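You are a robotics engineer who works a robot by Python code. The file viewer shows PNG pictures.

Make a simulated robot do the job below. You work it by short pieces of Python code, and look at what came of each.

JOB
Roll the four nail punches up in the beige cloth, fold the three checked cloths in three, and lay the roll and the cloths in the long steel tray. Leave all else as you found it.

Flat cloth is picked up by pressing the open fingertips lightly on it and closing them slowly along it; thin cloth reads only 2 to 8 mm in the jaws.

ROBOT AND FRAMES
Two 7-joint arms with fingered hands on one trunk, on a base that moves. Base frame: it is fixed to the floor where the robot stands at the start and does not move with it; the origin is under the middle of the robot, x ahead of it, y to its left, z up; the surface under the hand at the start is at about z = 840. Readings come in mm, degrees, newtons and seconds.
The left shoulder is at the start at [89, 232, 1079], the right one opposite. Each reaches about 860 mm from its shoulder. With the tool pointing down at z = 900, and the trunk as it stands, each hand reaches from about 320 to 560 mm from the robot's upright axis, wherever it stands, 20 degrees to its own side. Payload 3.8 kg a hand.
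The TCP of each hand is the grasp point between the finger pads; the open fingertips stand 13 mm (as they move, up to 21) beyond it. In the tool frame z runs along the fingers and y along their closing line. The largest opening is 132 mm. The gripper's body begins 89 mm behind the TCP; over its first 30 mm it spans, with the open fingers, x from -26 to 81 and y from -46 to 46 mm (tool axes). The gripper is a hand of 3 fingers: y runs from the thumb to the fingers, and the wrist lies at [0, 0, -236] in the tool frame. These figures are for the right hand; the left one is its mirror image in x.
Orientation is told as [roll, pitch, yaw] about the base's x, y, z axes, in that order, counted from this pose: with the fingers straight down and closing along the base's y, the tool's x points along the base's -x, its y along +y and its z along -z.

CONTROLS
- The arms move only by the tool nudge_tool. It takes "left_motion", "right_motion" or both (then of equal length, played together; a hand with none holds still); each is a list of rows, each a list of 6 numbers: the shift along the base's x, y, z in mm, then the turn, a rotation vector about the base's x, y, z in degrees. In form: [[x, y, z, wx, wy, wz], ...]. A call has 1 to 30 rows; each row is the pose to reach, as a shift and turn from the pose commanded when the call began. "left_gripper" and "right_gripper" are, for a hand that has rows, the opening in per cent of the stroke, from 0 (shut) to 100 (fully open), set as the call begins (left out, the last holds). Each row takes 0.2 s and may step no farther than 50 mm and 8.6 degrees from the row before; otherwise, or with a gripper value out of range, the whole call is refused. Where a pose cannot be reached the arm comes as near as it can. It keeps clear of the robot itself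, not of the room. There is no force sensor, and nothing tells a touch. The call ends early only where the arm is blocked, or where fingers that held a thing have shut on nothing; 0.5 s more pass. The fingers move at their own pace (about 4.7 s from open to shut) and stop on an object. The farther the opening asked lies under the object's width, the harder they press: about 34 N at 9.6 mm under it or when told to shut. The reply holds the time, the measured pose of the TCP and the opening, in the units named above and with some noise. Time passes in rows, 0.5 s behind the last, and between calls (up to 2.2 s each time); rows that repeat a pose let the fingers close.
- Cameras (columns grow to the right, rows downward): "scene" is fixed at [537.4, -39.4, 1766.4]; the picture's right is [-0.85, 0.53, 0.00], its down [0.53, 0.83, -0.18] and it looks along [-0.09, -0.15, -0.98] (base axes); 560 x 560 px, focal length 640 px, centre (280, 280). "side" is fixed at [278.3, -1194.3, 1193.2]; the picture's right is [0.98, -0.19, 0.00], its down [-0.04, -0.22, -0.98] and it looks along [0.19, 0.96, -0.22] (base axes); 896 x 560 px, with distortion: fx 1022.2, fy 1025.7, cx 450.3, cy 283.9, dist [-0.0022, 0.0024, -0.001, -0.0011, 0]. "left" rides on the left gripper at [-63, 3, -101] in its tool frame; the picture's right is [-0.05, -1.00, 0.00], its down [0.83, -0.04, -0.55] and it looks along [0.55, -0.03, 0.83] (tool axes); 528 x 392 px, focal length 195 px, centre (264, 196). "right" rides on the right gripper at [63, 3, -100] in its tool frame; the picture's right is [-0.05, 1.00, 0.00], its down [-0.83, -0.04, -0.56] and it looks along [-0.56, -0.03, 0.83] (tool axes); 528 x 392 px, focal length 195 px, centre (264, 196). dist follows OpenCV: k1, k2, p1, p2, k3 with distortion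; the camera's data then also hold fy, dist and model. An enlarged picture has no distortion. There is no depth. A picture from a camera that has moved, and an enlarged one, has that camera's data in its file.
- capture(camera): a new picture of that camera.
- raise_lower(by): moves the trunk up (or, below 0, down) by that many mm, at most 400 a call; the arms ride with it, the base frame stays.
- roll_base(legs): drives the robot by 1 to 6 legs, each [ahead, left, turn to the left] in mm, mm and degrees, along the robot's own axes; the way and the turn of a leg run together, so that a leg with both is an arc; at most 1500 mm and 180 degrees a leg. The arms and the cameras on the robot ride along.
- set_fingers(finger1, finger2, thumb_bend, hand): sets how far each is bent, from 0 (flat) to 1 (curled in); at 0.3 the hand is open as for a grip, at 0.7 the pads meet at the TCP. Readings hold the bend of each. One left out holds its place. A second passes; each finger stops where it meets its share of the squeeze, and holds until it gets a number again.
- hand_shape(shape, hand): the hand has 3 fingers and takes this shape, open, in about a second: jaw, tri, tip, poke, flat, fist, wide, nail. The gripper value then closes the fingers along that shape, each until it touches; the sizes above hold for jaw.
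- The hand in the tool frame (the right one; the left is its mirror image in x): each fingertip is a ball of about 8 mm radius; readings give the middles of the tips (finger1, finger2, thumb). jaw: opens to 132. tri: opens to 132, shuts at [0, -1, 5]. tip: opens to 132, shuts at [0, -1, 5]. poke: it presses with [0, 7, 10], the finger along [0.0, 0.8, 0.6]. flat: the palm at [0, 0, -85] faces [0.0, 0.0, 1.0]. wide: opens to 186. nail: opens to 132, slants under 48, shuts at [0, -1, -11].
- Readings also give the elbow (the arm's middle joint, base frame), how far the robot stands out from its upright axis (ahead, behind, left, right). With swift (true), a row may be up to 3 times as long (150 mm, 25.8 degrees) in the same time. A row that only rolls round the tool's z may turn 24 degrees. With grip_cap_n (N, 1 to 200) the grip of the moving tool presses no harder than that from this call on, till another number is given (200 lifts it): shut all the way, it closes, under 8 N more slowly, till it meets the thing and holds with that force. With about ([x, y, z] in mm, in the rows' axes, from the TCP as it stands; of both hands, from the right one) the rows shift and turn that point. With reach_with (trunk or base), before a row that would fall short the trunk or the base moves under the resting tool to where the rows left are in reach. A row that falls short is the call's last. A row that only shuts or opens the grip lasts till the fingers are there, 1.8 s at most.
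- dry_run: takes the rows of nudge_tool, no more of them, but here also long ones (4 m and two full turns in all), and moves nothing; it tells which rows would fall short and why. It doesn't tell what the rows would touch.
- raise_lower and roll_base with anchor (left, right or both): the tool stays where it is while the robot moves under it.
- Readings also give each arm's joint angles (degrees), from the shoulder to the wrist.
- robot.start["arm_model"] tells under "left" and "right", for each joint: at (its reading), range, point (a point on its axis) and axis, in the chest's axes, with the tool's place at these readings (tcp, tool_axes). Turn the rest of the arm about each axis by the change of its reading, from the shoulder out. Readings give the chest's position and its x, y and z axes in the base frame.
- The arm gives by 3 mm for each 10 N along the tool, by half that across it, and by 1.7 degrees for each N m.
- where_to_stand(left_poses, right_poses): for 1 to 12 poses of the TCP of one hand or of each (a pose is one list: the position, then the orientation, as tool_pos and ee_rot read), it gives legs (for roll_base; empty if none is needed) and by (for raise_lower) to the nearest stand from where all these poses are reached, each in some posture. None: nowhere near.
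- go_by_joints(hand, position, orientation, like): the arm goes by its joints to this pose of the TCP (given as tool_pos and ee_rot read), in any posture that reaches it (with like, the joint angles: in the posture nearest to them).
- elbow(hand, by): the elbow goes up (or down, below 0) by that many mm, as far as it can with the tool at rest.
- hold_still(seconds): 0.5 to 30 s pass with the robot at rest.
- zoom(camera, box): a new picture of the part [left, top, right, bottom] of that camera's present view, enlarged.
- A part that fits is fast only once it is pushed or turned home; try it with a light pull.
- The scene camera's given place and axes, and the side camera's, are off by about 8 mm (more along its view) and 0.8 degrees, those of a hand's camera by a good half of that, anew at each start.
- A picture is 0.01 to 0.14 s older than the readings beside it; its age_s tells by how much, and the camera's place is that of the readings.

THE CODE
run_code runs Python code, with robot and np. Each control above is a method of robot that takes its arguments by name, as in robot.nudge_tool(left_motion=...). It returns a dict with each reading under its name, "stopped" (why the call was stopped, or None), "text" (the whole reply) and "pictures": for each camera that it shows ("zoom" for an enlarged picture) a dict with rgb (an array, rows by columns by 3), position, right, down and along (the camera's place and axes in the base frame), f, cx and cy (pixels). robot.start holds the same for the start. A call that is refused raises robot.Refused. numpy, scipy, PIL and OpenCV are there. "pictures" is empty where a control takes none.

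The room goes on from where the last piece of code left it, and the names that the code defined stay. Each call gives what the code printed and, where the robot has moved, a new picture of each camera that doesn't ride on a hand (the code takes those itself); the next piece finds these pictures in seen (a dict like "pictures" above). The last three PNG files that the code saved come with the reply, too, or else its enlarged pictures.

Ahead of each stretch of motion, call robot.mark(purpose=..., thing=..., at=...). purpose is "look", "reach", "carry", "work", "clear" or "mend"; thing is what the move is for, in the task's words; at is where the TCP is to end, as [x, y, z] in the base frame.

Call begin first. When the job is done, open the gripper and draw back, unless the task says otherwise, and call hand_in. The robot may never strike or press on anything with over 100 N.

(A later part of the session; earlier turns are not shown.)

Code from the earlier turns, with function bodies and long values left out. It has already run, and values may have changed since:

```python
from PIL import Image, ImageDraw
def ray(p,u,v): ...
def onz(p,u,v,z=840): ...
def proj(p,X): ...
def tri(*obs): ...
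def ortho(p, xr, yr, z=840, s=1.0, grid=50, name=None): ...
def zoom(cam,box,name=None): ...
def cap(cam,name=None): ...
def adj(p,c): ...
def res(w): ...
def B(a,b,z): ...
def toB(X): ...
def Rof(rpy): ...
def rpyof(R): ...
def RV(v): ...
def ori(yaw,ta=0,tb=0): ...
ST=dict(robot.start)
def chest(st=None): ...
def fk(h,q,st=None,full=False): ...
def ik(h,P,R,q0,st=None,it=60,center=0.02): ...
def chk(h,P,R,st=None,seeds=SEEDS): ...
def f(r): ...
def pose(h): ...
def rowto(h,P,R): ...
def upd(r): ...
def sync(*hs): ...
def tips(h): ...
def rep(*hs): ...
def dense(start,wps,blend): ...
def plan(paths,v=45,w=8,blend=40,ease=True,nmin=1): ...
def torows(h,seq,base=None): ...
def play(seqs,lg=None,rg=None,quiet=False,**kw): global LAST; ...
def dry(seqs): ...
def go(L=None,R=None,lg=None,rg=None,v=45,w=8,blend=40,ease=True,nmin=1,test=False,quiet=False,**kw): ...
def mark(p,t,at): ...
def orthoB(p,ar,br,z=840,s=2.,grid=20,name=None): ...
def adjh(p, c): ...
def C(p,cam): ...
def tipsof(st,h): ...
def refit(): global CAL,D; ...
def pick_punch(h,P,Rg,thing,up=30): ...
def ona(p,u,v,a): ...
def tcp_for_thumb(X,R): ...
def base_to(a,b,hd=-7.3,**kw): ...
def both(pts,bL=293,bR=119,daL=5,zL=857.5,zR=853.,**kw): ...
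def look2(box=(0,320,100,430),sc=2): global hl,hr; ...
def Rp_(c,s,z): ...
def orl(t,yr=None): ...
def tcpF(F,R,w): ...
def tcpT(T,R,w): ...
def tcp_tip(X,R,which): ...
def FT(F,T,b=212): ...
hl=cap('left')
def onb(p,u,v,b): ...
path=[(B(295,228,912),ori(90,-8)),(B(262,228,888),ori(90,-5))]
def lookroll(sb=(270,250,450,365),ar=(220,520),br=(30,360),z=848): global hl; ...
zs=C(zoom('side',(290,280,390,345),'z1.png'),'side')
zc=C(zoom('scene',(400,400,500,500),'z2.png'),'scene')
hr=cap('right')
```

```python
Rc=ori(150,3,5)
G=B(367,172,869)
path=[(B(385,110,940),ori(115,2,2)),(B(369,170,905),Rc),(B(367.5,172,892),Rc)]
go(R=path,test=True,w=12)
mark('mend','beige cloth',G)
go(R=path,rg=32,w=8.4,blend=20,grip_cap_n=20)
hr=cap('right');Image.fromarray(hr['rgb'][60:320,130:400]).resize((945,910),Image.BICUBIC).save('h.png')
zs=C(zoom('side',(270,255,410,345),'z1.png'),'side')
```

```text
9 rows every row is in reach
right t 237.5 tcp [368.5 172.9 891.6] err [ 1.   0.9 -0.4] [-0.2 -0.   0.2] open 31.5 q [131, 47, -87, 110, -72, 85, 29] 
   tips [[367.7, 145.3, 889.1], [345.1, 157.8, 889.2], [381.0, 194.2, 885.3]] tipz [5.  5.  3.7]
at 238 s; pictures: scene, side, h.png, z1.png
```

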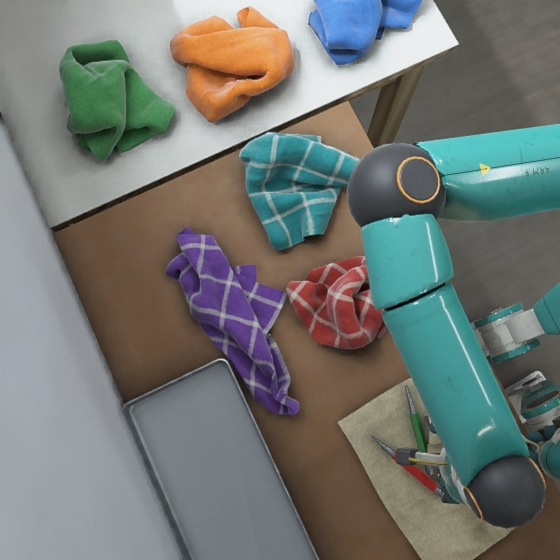

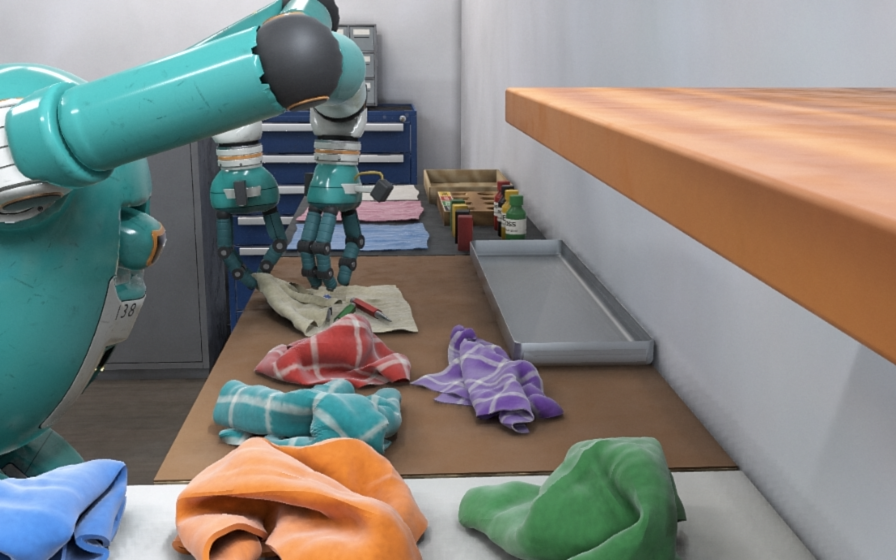

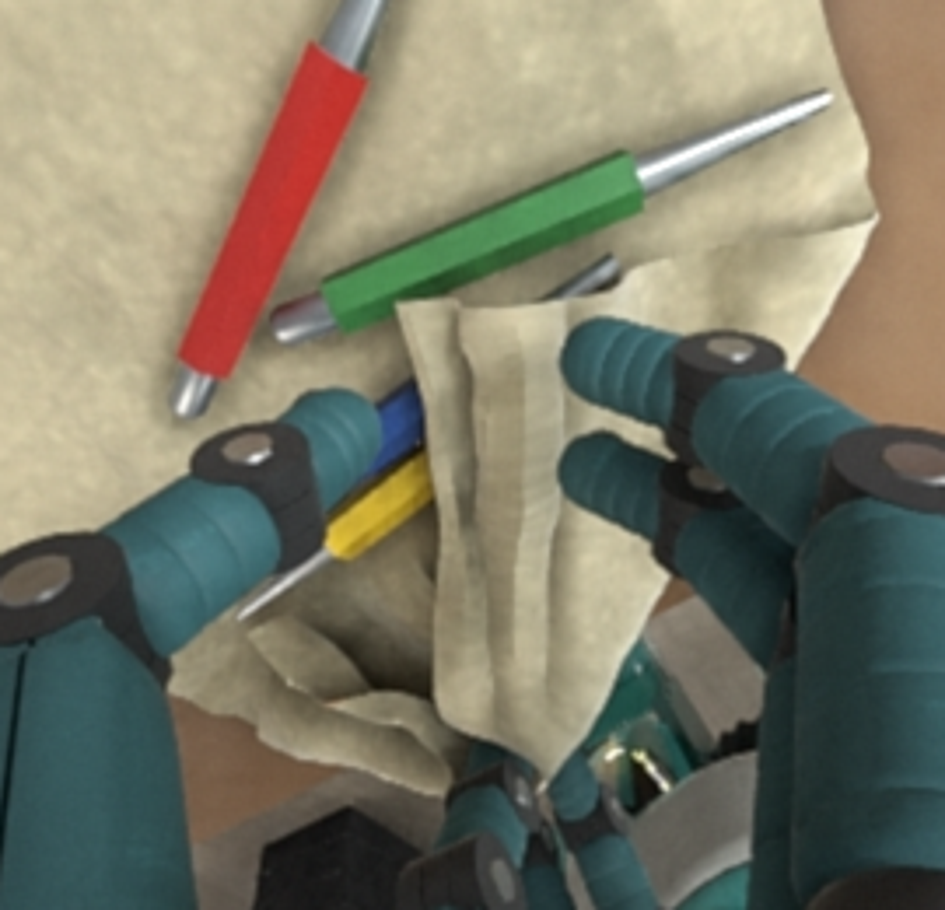

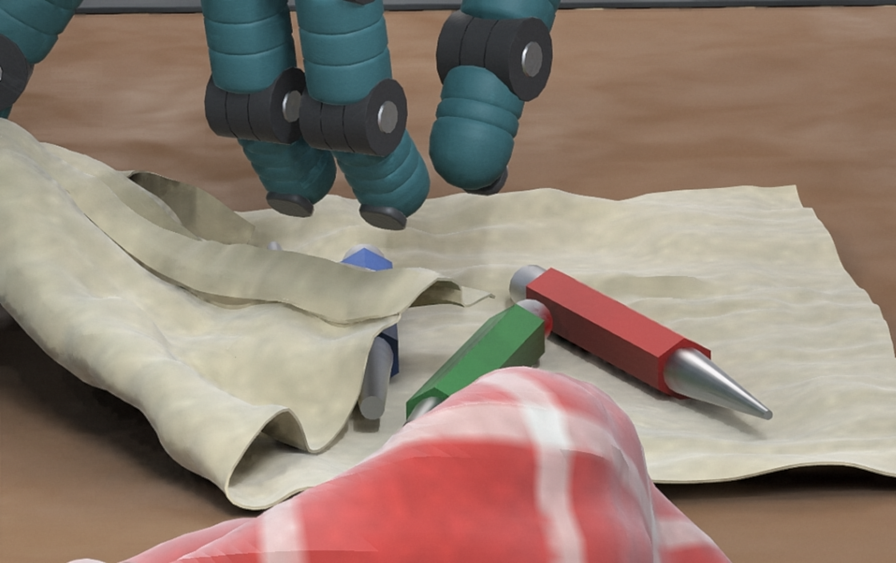

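```python
hrC=C(hr,'right')
X,r=tri((hrC,130+397/3.5,60+303/3.5),(zc,154,300));print(toB(X),r)
G=B(364.5,172.5,868.5)
go(R=[(G,Rc)],v=12,quiet=True)
play({'right':[(G,Rc)]*3},rg=0,grip_cap_n=20)
go(R=[(B(356,168,888),Rc)],v=10)
hr=cap('right');Image.fromarray(hr['rgb'][60:320,130:400]).resize((945,910),Image.BICUBIC).save('h.png')
zs=C(zoom('side',(270,255,410,345),'z1.png'),'side')
```

```text
[386.6 177.5 859.7] [1.4, 1.4]
right t 241.0 tcp [365.  173.1 868.5] err [0.5 0.6 0. ] [-0.2 -0.   0.1] open 0.0 q [129, 46, -88, 112, -75, 83, 30] 
   tips [[375.2, 165.0, 863.5], [353.1, 175.7, 864.6], [365.6, 172.7, 865.3]] tipz [5.2 4.3 3.2]
right t 242.3 tcp [356.3 168.2 888.2] err [0.3 0.2 0.2] [-0.2 -0.   0.1] open 0.0 q [131, 48, -88, 114, -72, 84, 31] 
   tips [[363.9, 158.1, 883.7], [344.0, 170.3, 884.1], [358.1, 171.6, 883.7]] tipz [5.  4.5 4.1]
at 243 s; pictures: scene, side, h.png, z1.png
```

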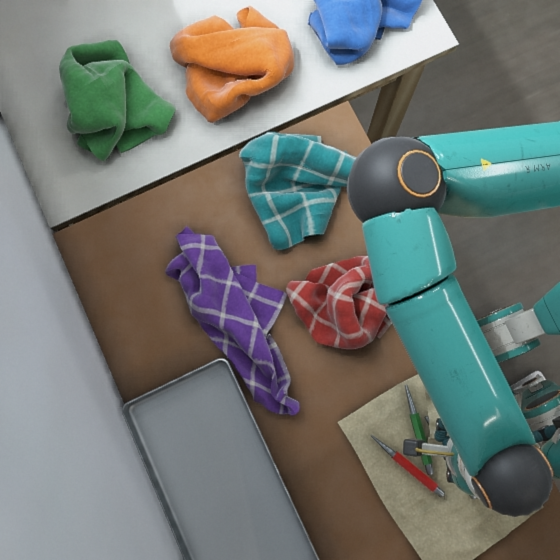

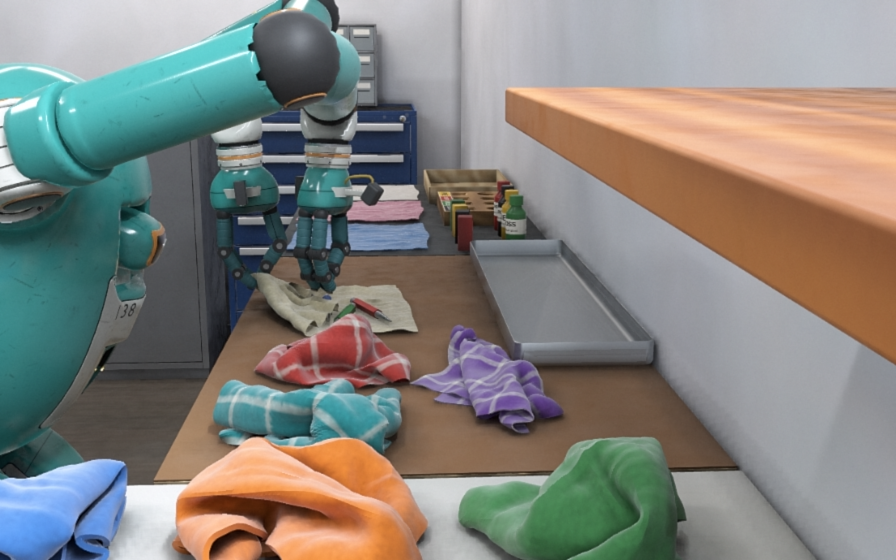

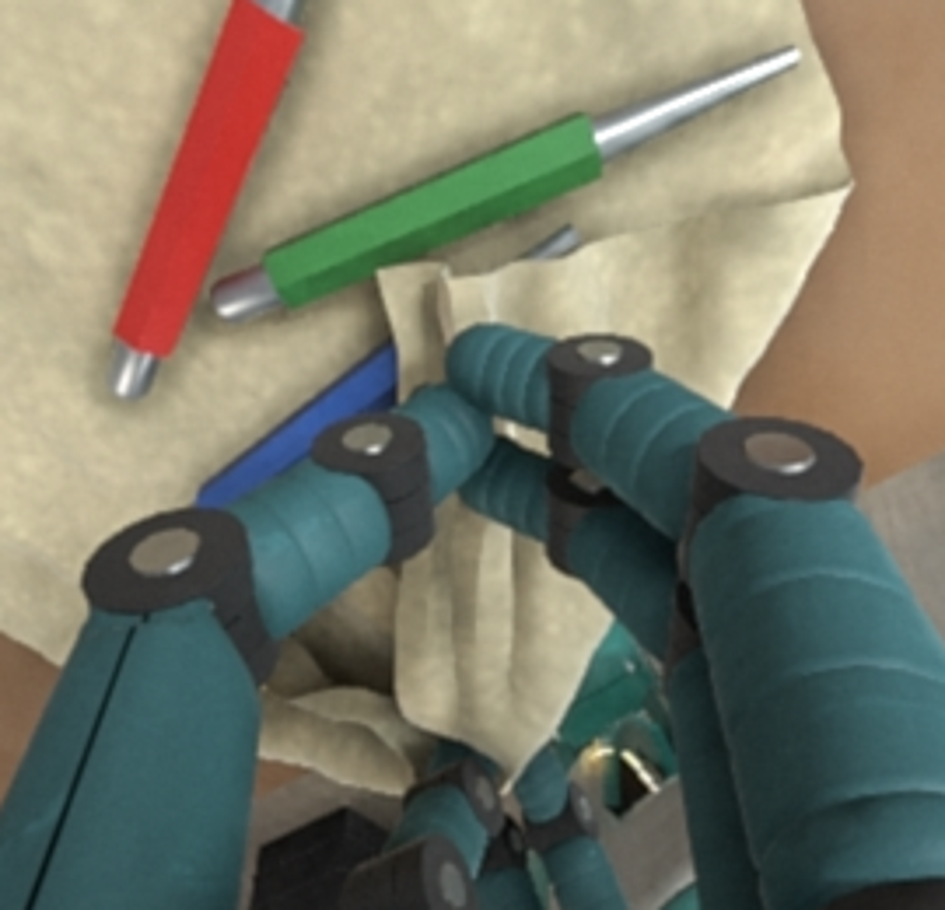

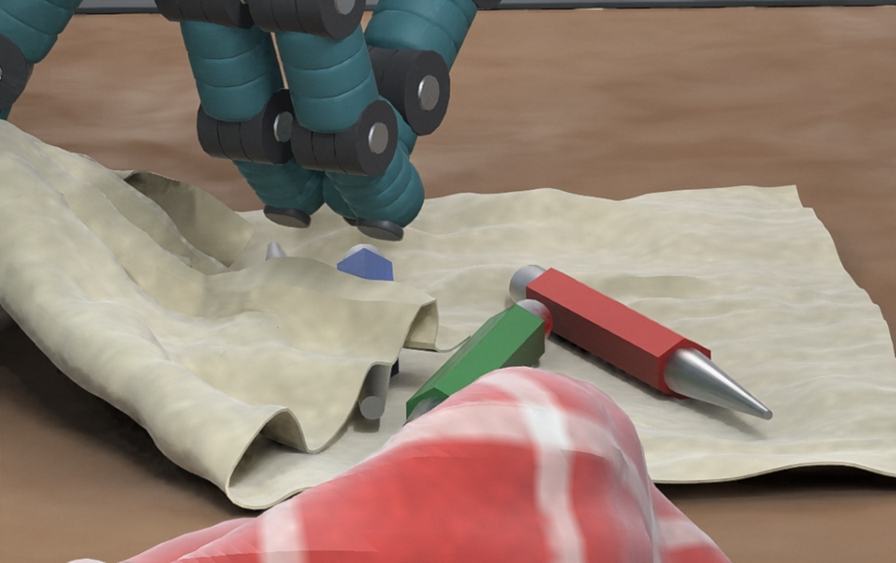

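```python
hrC=C(hr,'right')
orthoB(hrC,(310,420),(110,250),z=854,s=7,grid=10,name='o1.png')
```

```text
at 243 s; pictures: o1.png
```

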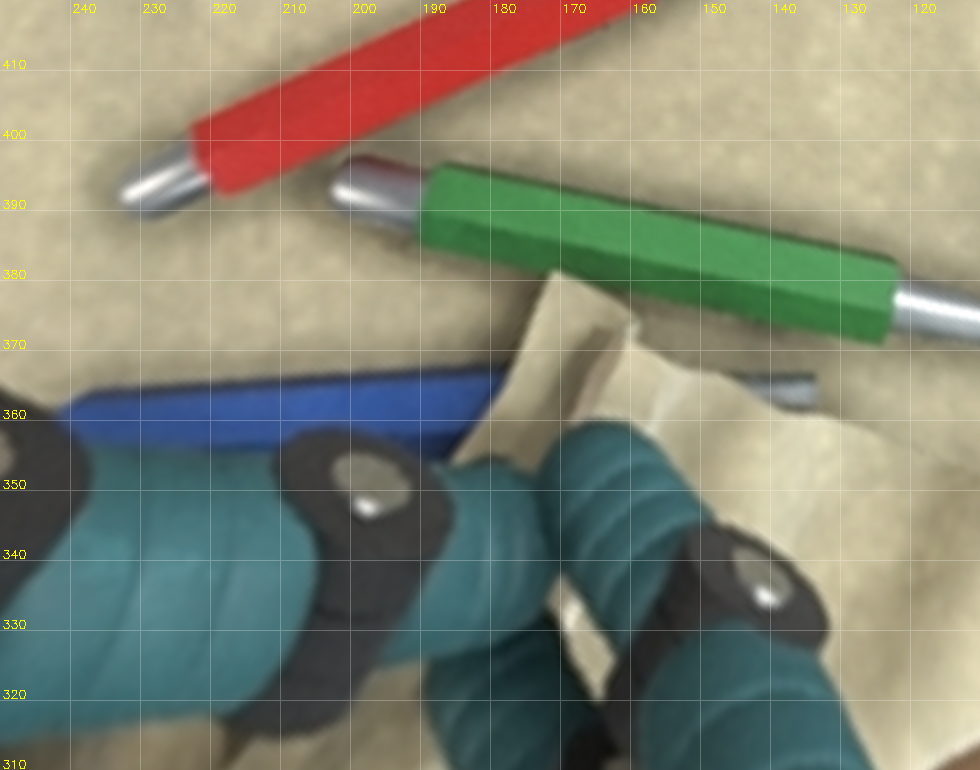

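```python
Rc=ori(178,0,3)
G=B(349,179,865.5)
mark('mend','beige cloth',G)
go(R=[(B(350,178,884),Rc)],rg=34,nmin=7,quiet=True)
go(R=[(G,Rc)],v=8)
hr=cap('right');Image.fromarray(hr['rgb'][60:320,130:400]).resize((945,910),Image.BICUBIC).save('h.png')
zs=C(zoom('side',(270,255,410,345),'z1.png'),'side')
```

```text
right t 246.2 tcp [349.7 179.5 866.3] err [0.7 0.5 0.8] [-0.  -0.2 -0.2] open 33.5 q [127, 47, -86, 117, -79, 82, 9] 
   tips [[360.4, 153.6, 863.0], [336.7, 156.0, 862.9], [350.9, 204.3, 861.1]] tipz [4.7 4.6 3.9]
at 246 s; pictures: scene, side, h.png, z1.png
```

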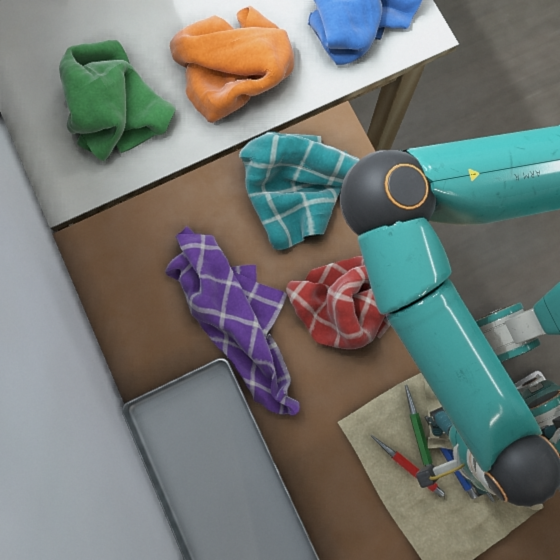

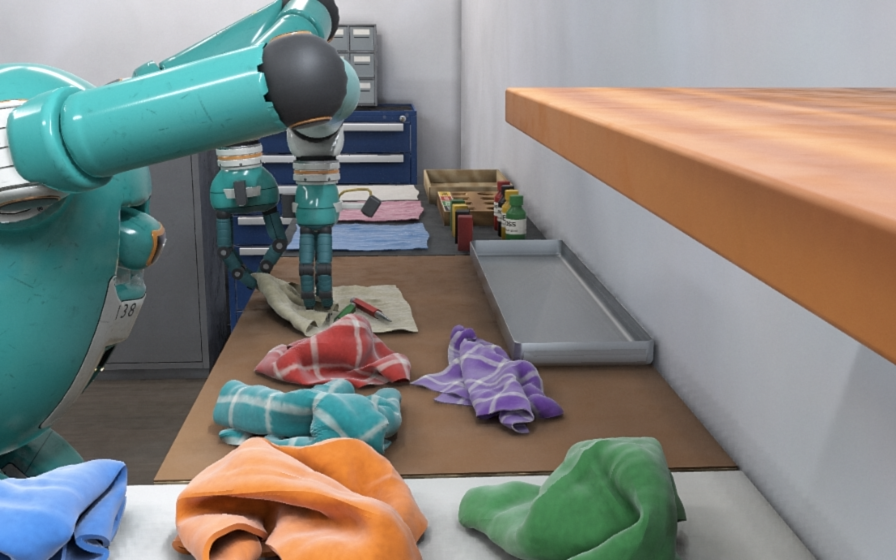

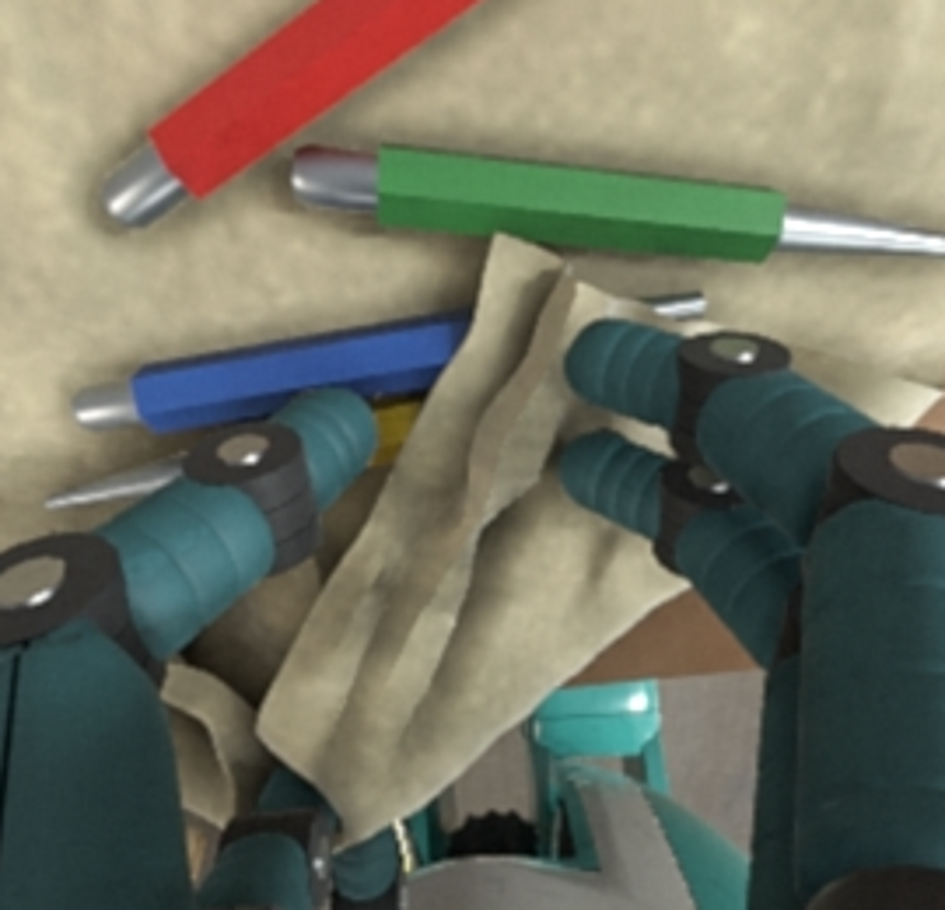

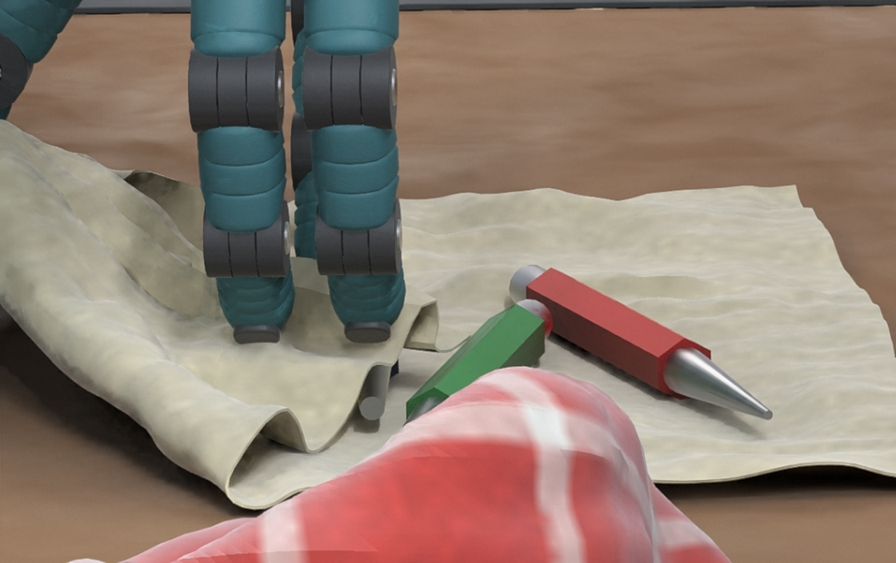

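```python
Rc=ori(178,0,-1)
G=B(349,180,863.8)
play({'right':[(B(349,179.5,864.5),ori(178,0,1)),(G,Rc)]})
play({'right':[(G,Rc)]*3},rg=0,grip_cap_n=20)
go(R=[(B(345,177,884),Rc)],v=10)
hr=cap('right');Image.fromarray(hr['rgb'][60:320,130:400]).resize((945,910),Image.BICUBIC).save('h.png')
zs=C(zoom('side',(270,255,410,345),'z1.png'),'side')
```

```text
right t 246.9 tcp [349.7 180.2 864.2] err [0.7 0.2 0.4] [-0.  -0.  -0.2] open 33.3 q [127, 49, -86, 119, -80, 78, 8] 
   tips [[360.4, 154.6, 859.1], [336.7, 157.0, 859.2], [350.9, 205.3, 860.7]] tipz [4.7 4.6 3.9]
right t 249.7 tcp [349.3 180.5 865.3] err [0.3 0.5 1.5] [-0.1 -0.  -0.2] open 0.0 q [127, 49, -86, 119, -80, 78, 8] 
   tips [[361.6, 177.3, 859.8], [336.7, 172.5, 860.5], [349.6, 181.5, 862.0]] tipz [5.5 4.7 3.3]
right t 251.0 tcp [345.2 177.1 884.2] err [0.2 0.1 0.2] [-0.1  0.1 -0.2] open 0.0 q [128, 51, -84, 120, -77, 79, 8] 
   tips [[357.1, 174.8, 881.5], [332.6, 169.1, 879.4], [345.5, 176.8, 880.2]] tipz [2.6 4.7 4. ]
at 251 s; pictures: scene, side, h.png, z1.png
```

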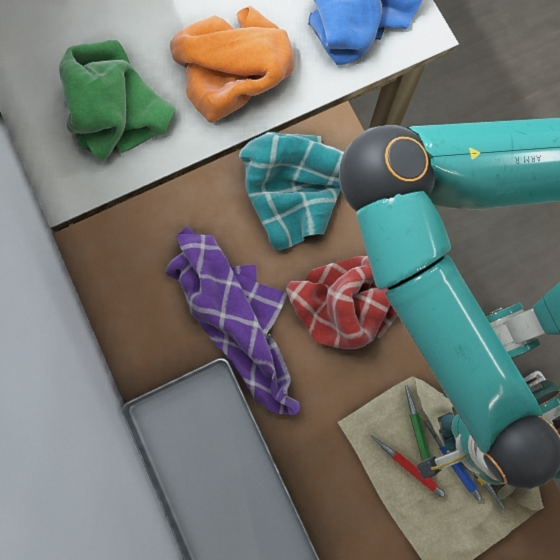

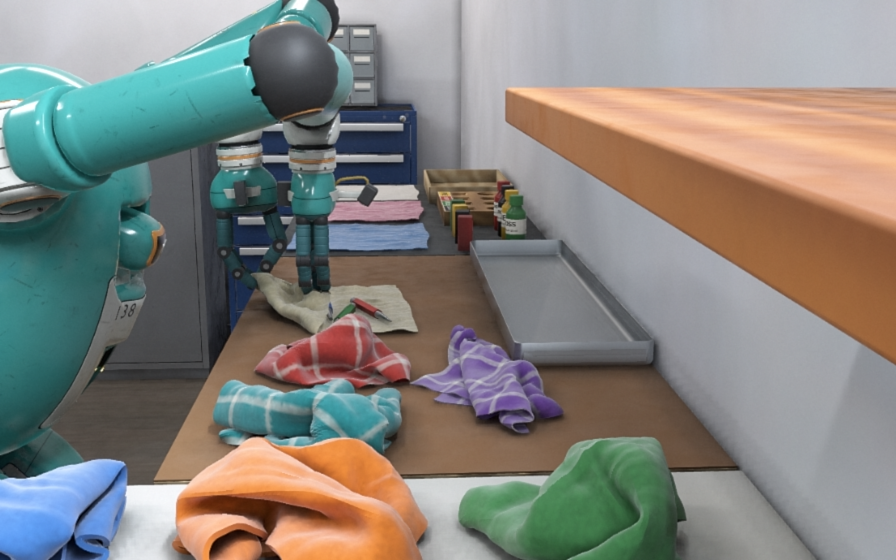

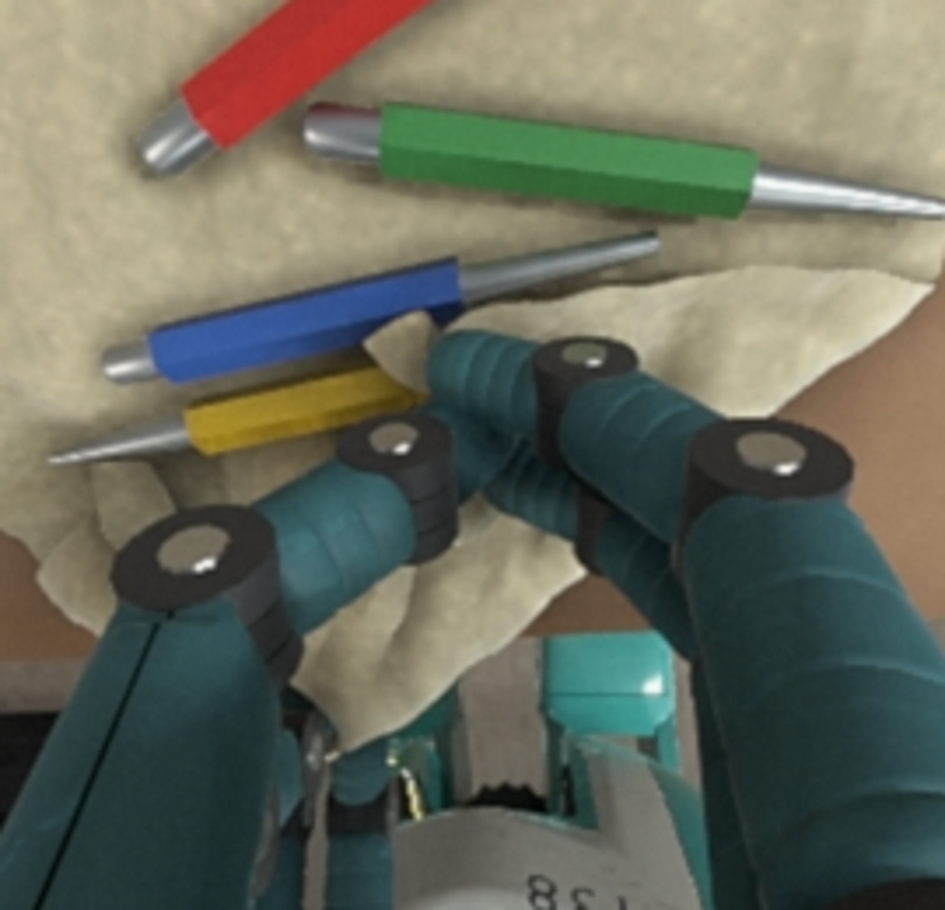

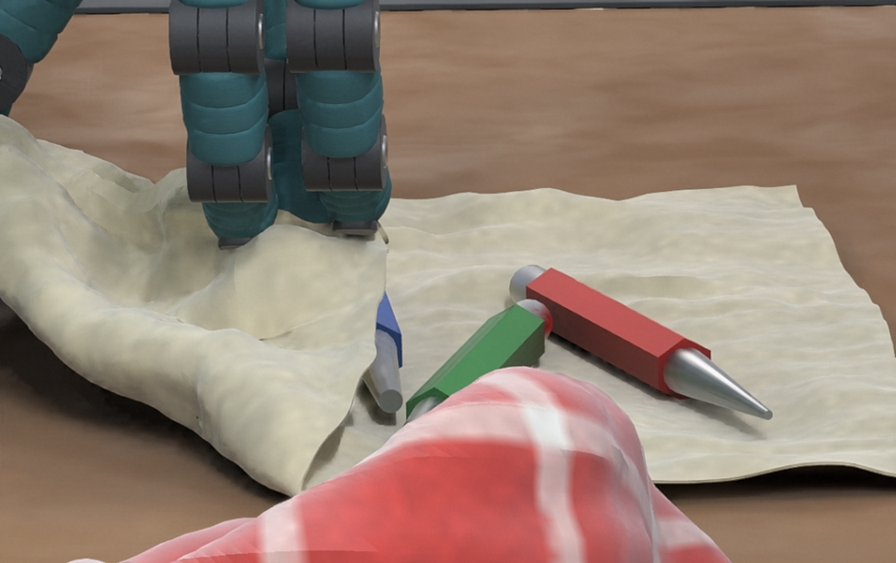

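```python
pR=[(B(322,158,922),ori(178,3,-2)),(B(280,125,915),ori(178,8,-4)),(B(250,108,868),ori(178,12,-5))]
pL=[(B(248,228,872),ori(90,0))]
go(L=pL,R=pR,test=True,v=18)
mark('mend','beige cloth',B(250,108,868))
go(L=pL,R=pR,v=18,blend=25)
look2((0,330,60,470),2)
zoom('side',(220,215,440,355),'z1.png')
orthoB(C(zoom('scene',[300,300,560,560]),'scene'),(220,520),(30,360),z=848,s=3,name='o1.png');
```

```text
11 rows every row is in reach
left t 253.6 tcp [249.  227.1 872.1] err [ 1.  -0.9  0.1] [-0.1 -0.   0. ] open 0.0 q [141, 46, -94, 135, -76, 67, 114] 
   tips [[245.3, 239.0, 866.0], [244.7, 215.0, 864.6], [256.9, 227.4, 867.4]] tipz [6.1 7.5 4.7]
right t 253.6 tcp [250.4 110.  867.9] err [ 0.4  2.  -0.1] [ 0.3  0.  -0.2] open 0.0 q [121, 66, -82, 138, -70, 74, 7] 
   tips [[261.4, 108.0, 862.7], [237.0, 102.8, 864.8], [249.8, 110.1, 863.9]] tipz [2.6 5.1 4. ]
at 254 s; pictures: scene, side, h.png, z1.png, o1.png
```

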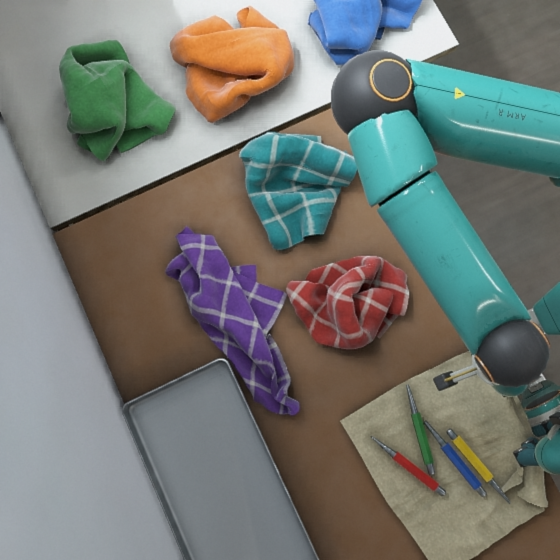

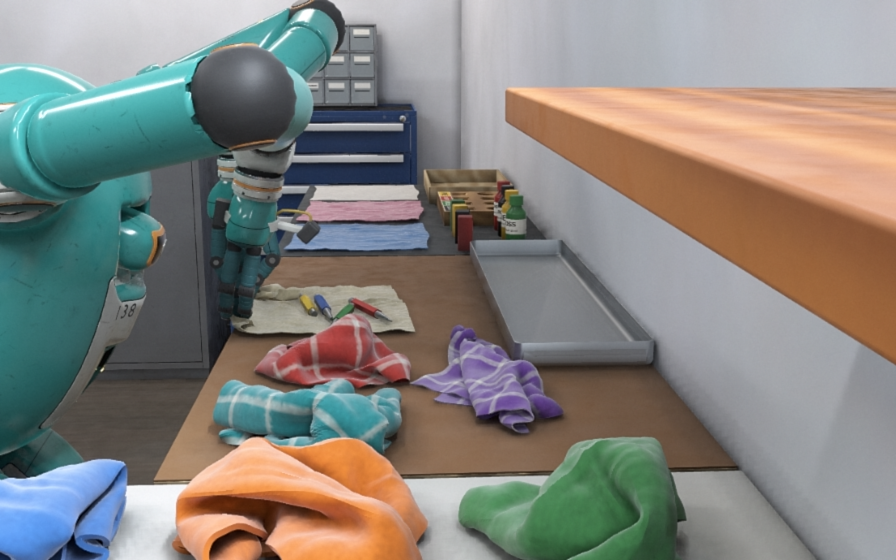

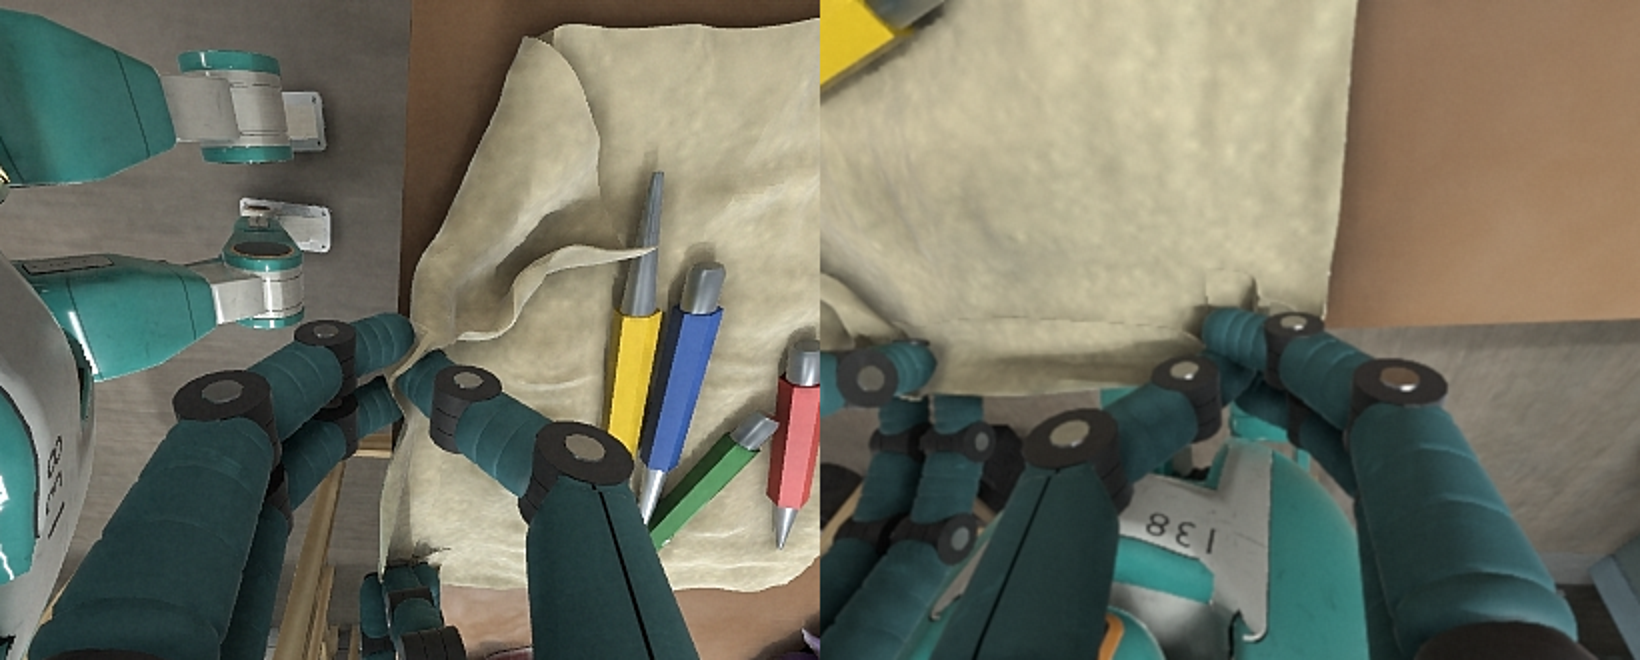

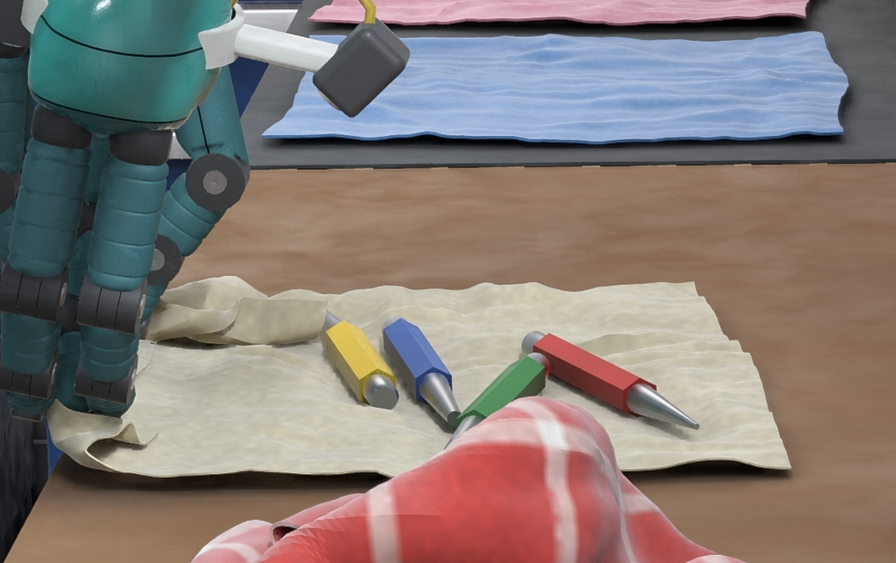

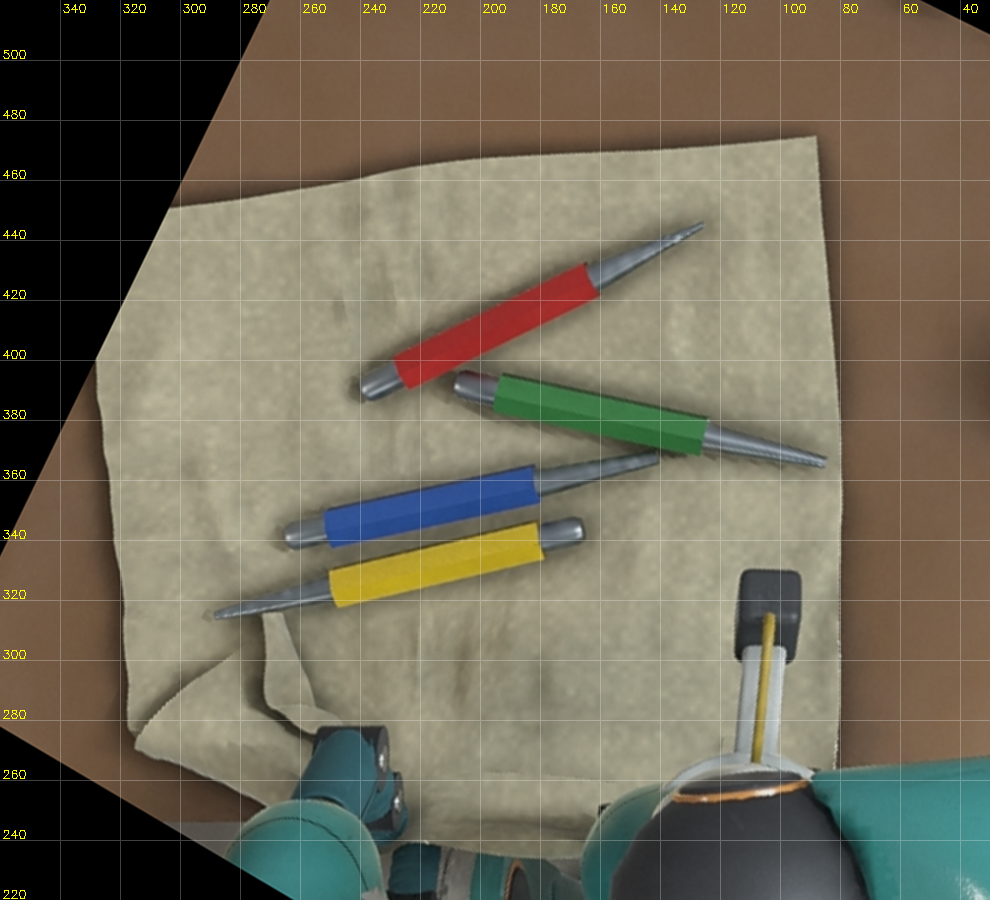

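```python
mark('mend','beige cloth',B(305,272,905))
play({'left':[(B(248,228,872),ori(90,0)),(B(247,228,873),ori(90,0)),(B(246,228,876),ori(90,0)),(B(246,230,886),ori(90,0))]},lg=30,quiet=True)
go(L=[(B(255,245,915),ori(70,0)),(B(300,275,912),ori(12,0))],w=8.4,blend=20)
hl=cap('left');Image.fromarray(hl['rgb'][60:320,130:400]).resize((945,910),Image.BICUBIC).save('h.png')
zs=C(zoom('side',(240,255,360,330),'z1.png'),'side')
zc=C(zoom('scene',(460,440,560,540),'z2.png'),'scene')
```

```text
left t 258.2 tcp [300.8 275.2 912.1] err [0.8 0.2 0.1] [-0.2 -0.1 -0. ] open 32.1 q [132, 60, -82, 132, -72, 80, 21] 
   tips [[307.7, 300.0, 907.0], [283.9, 295.0, 906.6], [305.7, 251.3, 907.6]] tipz [5.  5.4 4.6]
at 258 s; pictures: scene, side, h.png, z1.png, z2.png
```

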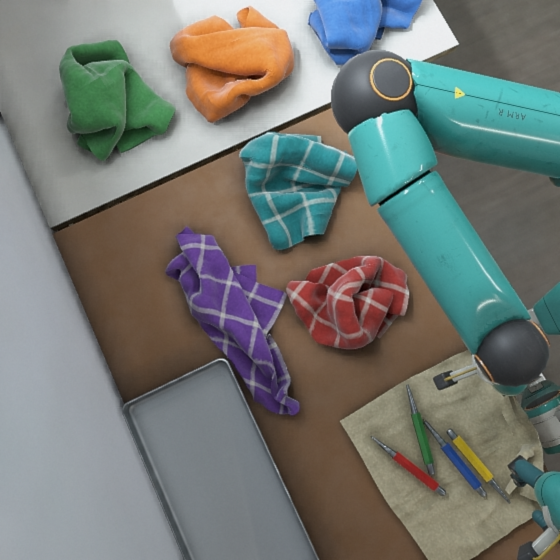

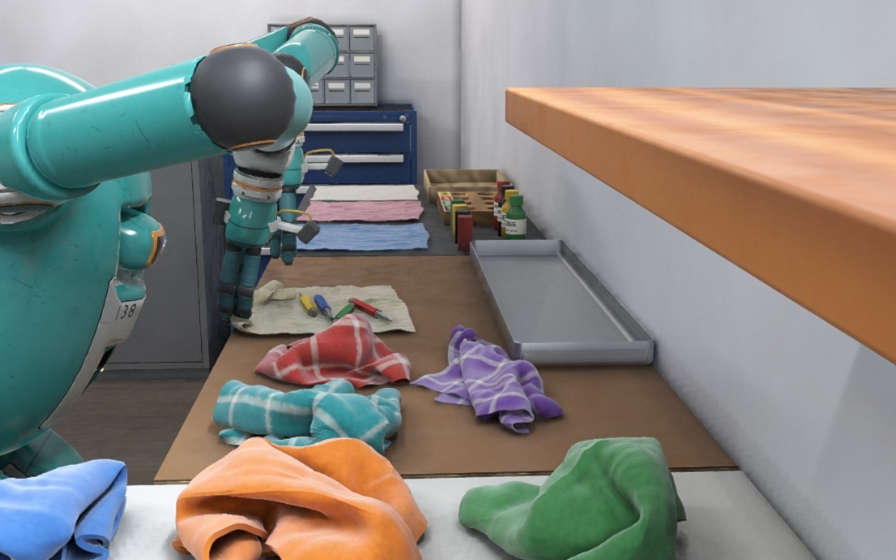

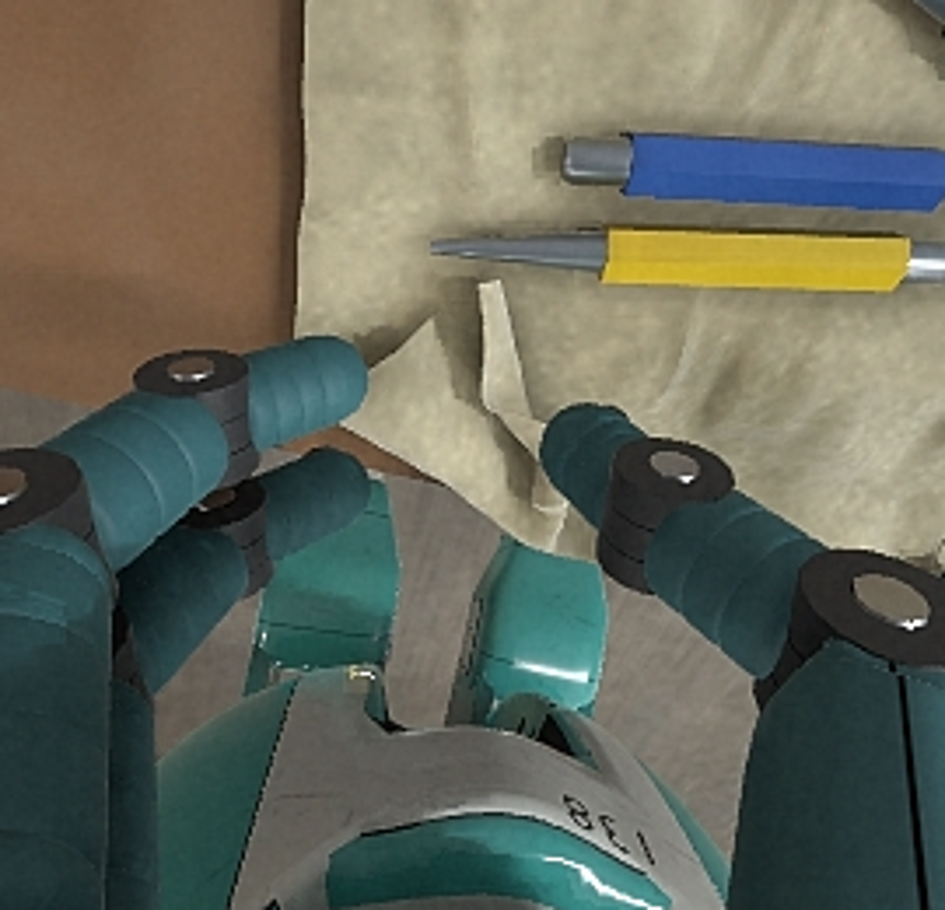

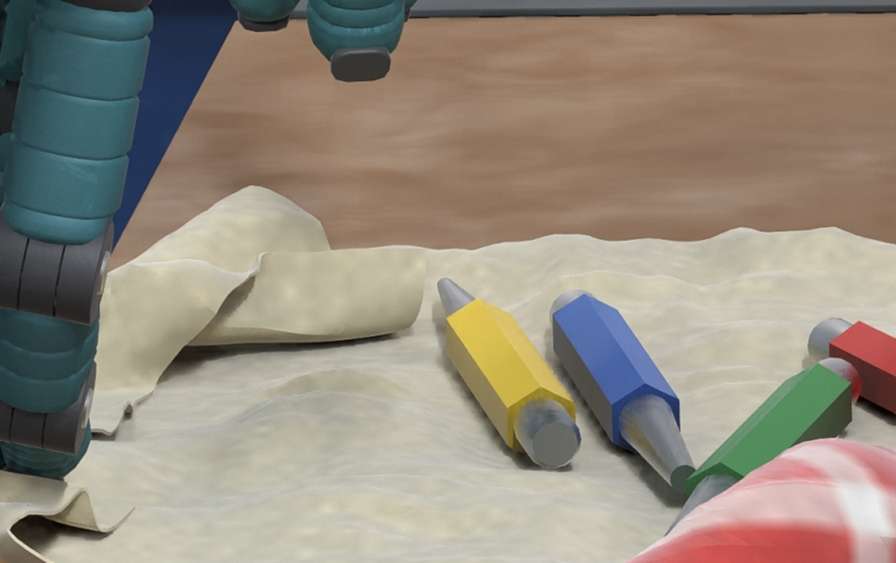

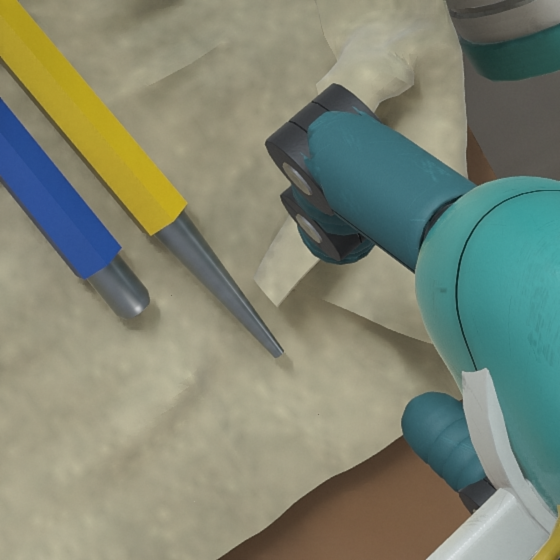

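```python
hlC=C(hl,'left')
H=lambda u,v:(hlC,130+u/3.5,60+v/3.5)
for nm,o in [('corner',[(zs,425,250),(zc,277,306)]),('corner L',[(zs,425,250),H(479,284)]),('mid',[(zs,263,253),H(484,408)]),('bottom',[(zs,418,320),(zc,255,280)]),('ear',[H(433,317),(zc,325,300)]),('ytip',[H(432,247),(zc,281,355)]),('ytip',[(zs,442,283),(zc,281,355)])]:
    X,r=tri(*o);print(nm,toB(X).round(1),r)
```

```text
corner [312.6 275.4 858.1] [0.4, 0.4]
corner L [313.5 273.4 858.4] [0.4, 0.4]
mid [283.9 263.9 860.3] [0.3, 0.3]
bottom [311.3 271.1 845.5] [0.3, 0.3]
ear [299.3 281.6 848.8] [0.7, 0.7]
ytip [317.8 285.9 856.8] [1.1, 1.1]
ytip [314.8 288.4 848.5] [0.1, 0.1]
at 258 s; pictures: none, as the robot has not moved
```

```python
Rl=ori(19,0)
G=B(297,269,859.3)
mark('mend','beige cloth',G)
go(L=[(B(297,269,885),Rl),(G,Rl)],lg=24,v=14,blend=10,quiet=True)
play({'left':[(G,Rl)]*3},lg=0,grip_cap_n=20)
go(L=[(B(291,272,880),ori(15,0))],v=10)
hl=cap('left');Image.fromarray(hl['rgb'][60:320,130:400]).resize((945,910),Image.BICUBIC).save('h.png')
zs=C(zoom('side',(240,255,360,330),'z1.png'),'side')
```

```text
left t 262.1 tcp [297.3 269.3 859.5] err [0.3 0.3 0.2] [-0.1  0.1 -0.2] open 0.0 q [128, 56, -88, 133, -81, 75, 32] 
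   tips [[307.6, 277.0, 854.1], [283.8, 270.4, 853.0], [298.5, 265.2, 854.6]] tipz [5.4 6.5 4.9]
left t 263.2 tcp [291.  272.2 880.3] err [-0.   0.2  0.3] [-0.1 -0.   0.2] open 0.0 q [130, 57, -86, 134, -77, 77, 28] 
   tips [[301.4, 278.7, 875.1], [277.6, 274.1, 873.8], [291.9, 268.1, 875.4]] tipz [5.2 6.5 4.9]
at 263 s; pictures: scene, side, h.png, z1.png
```

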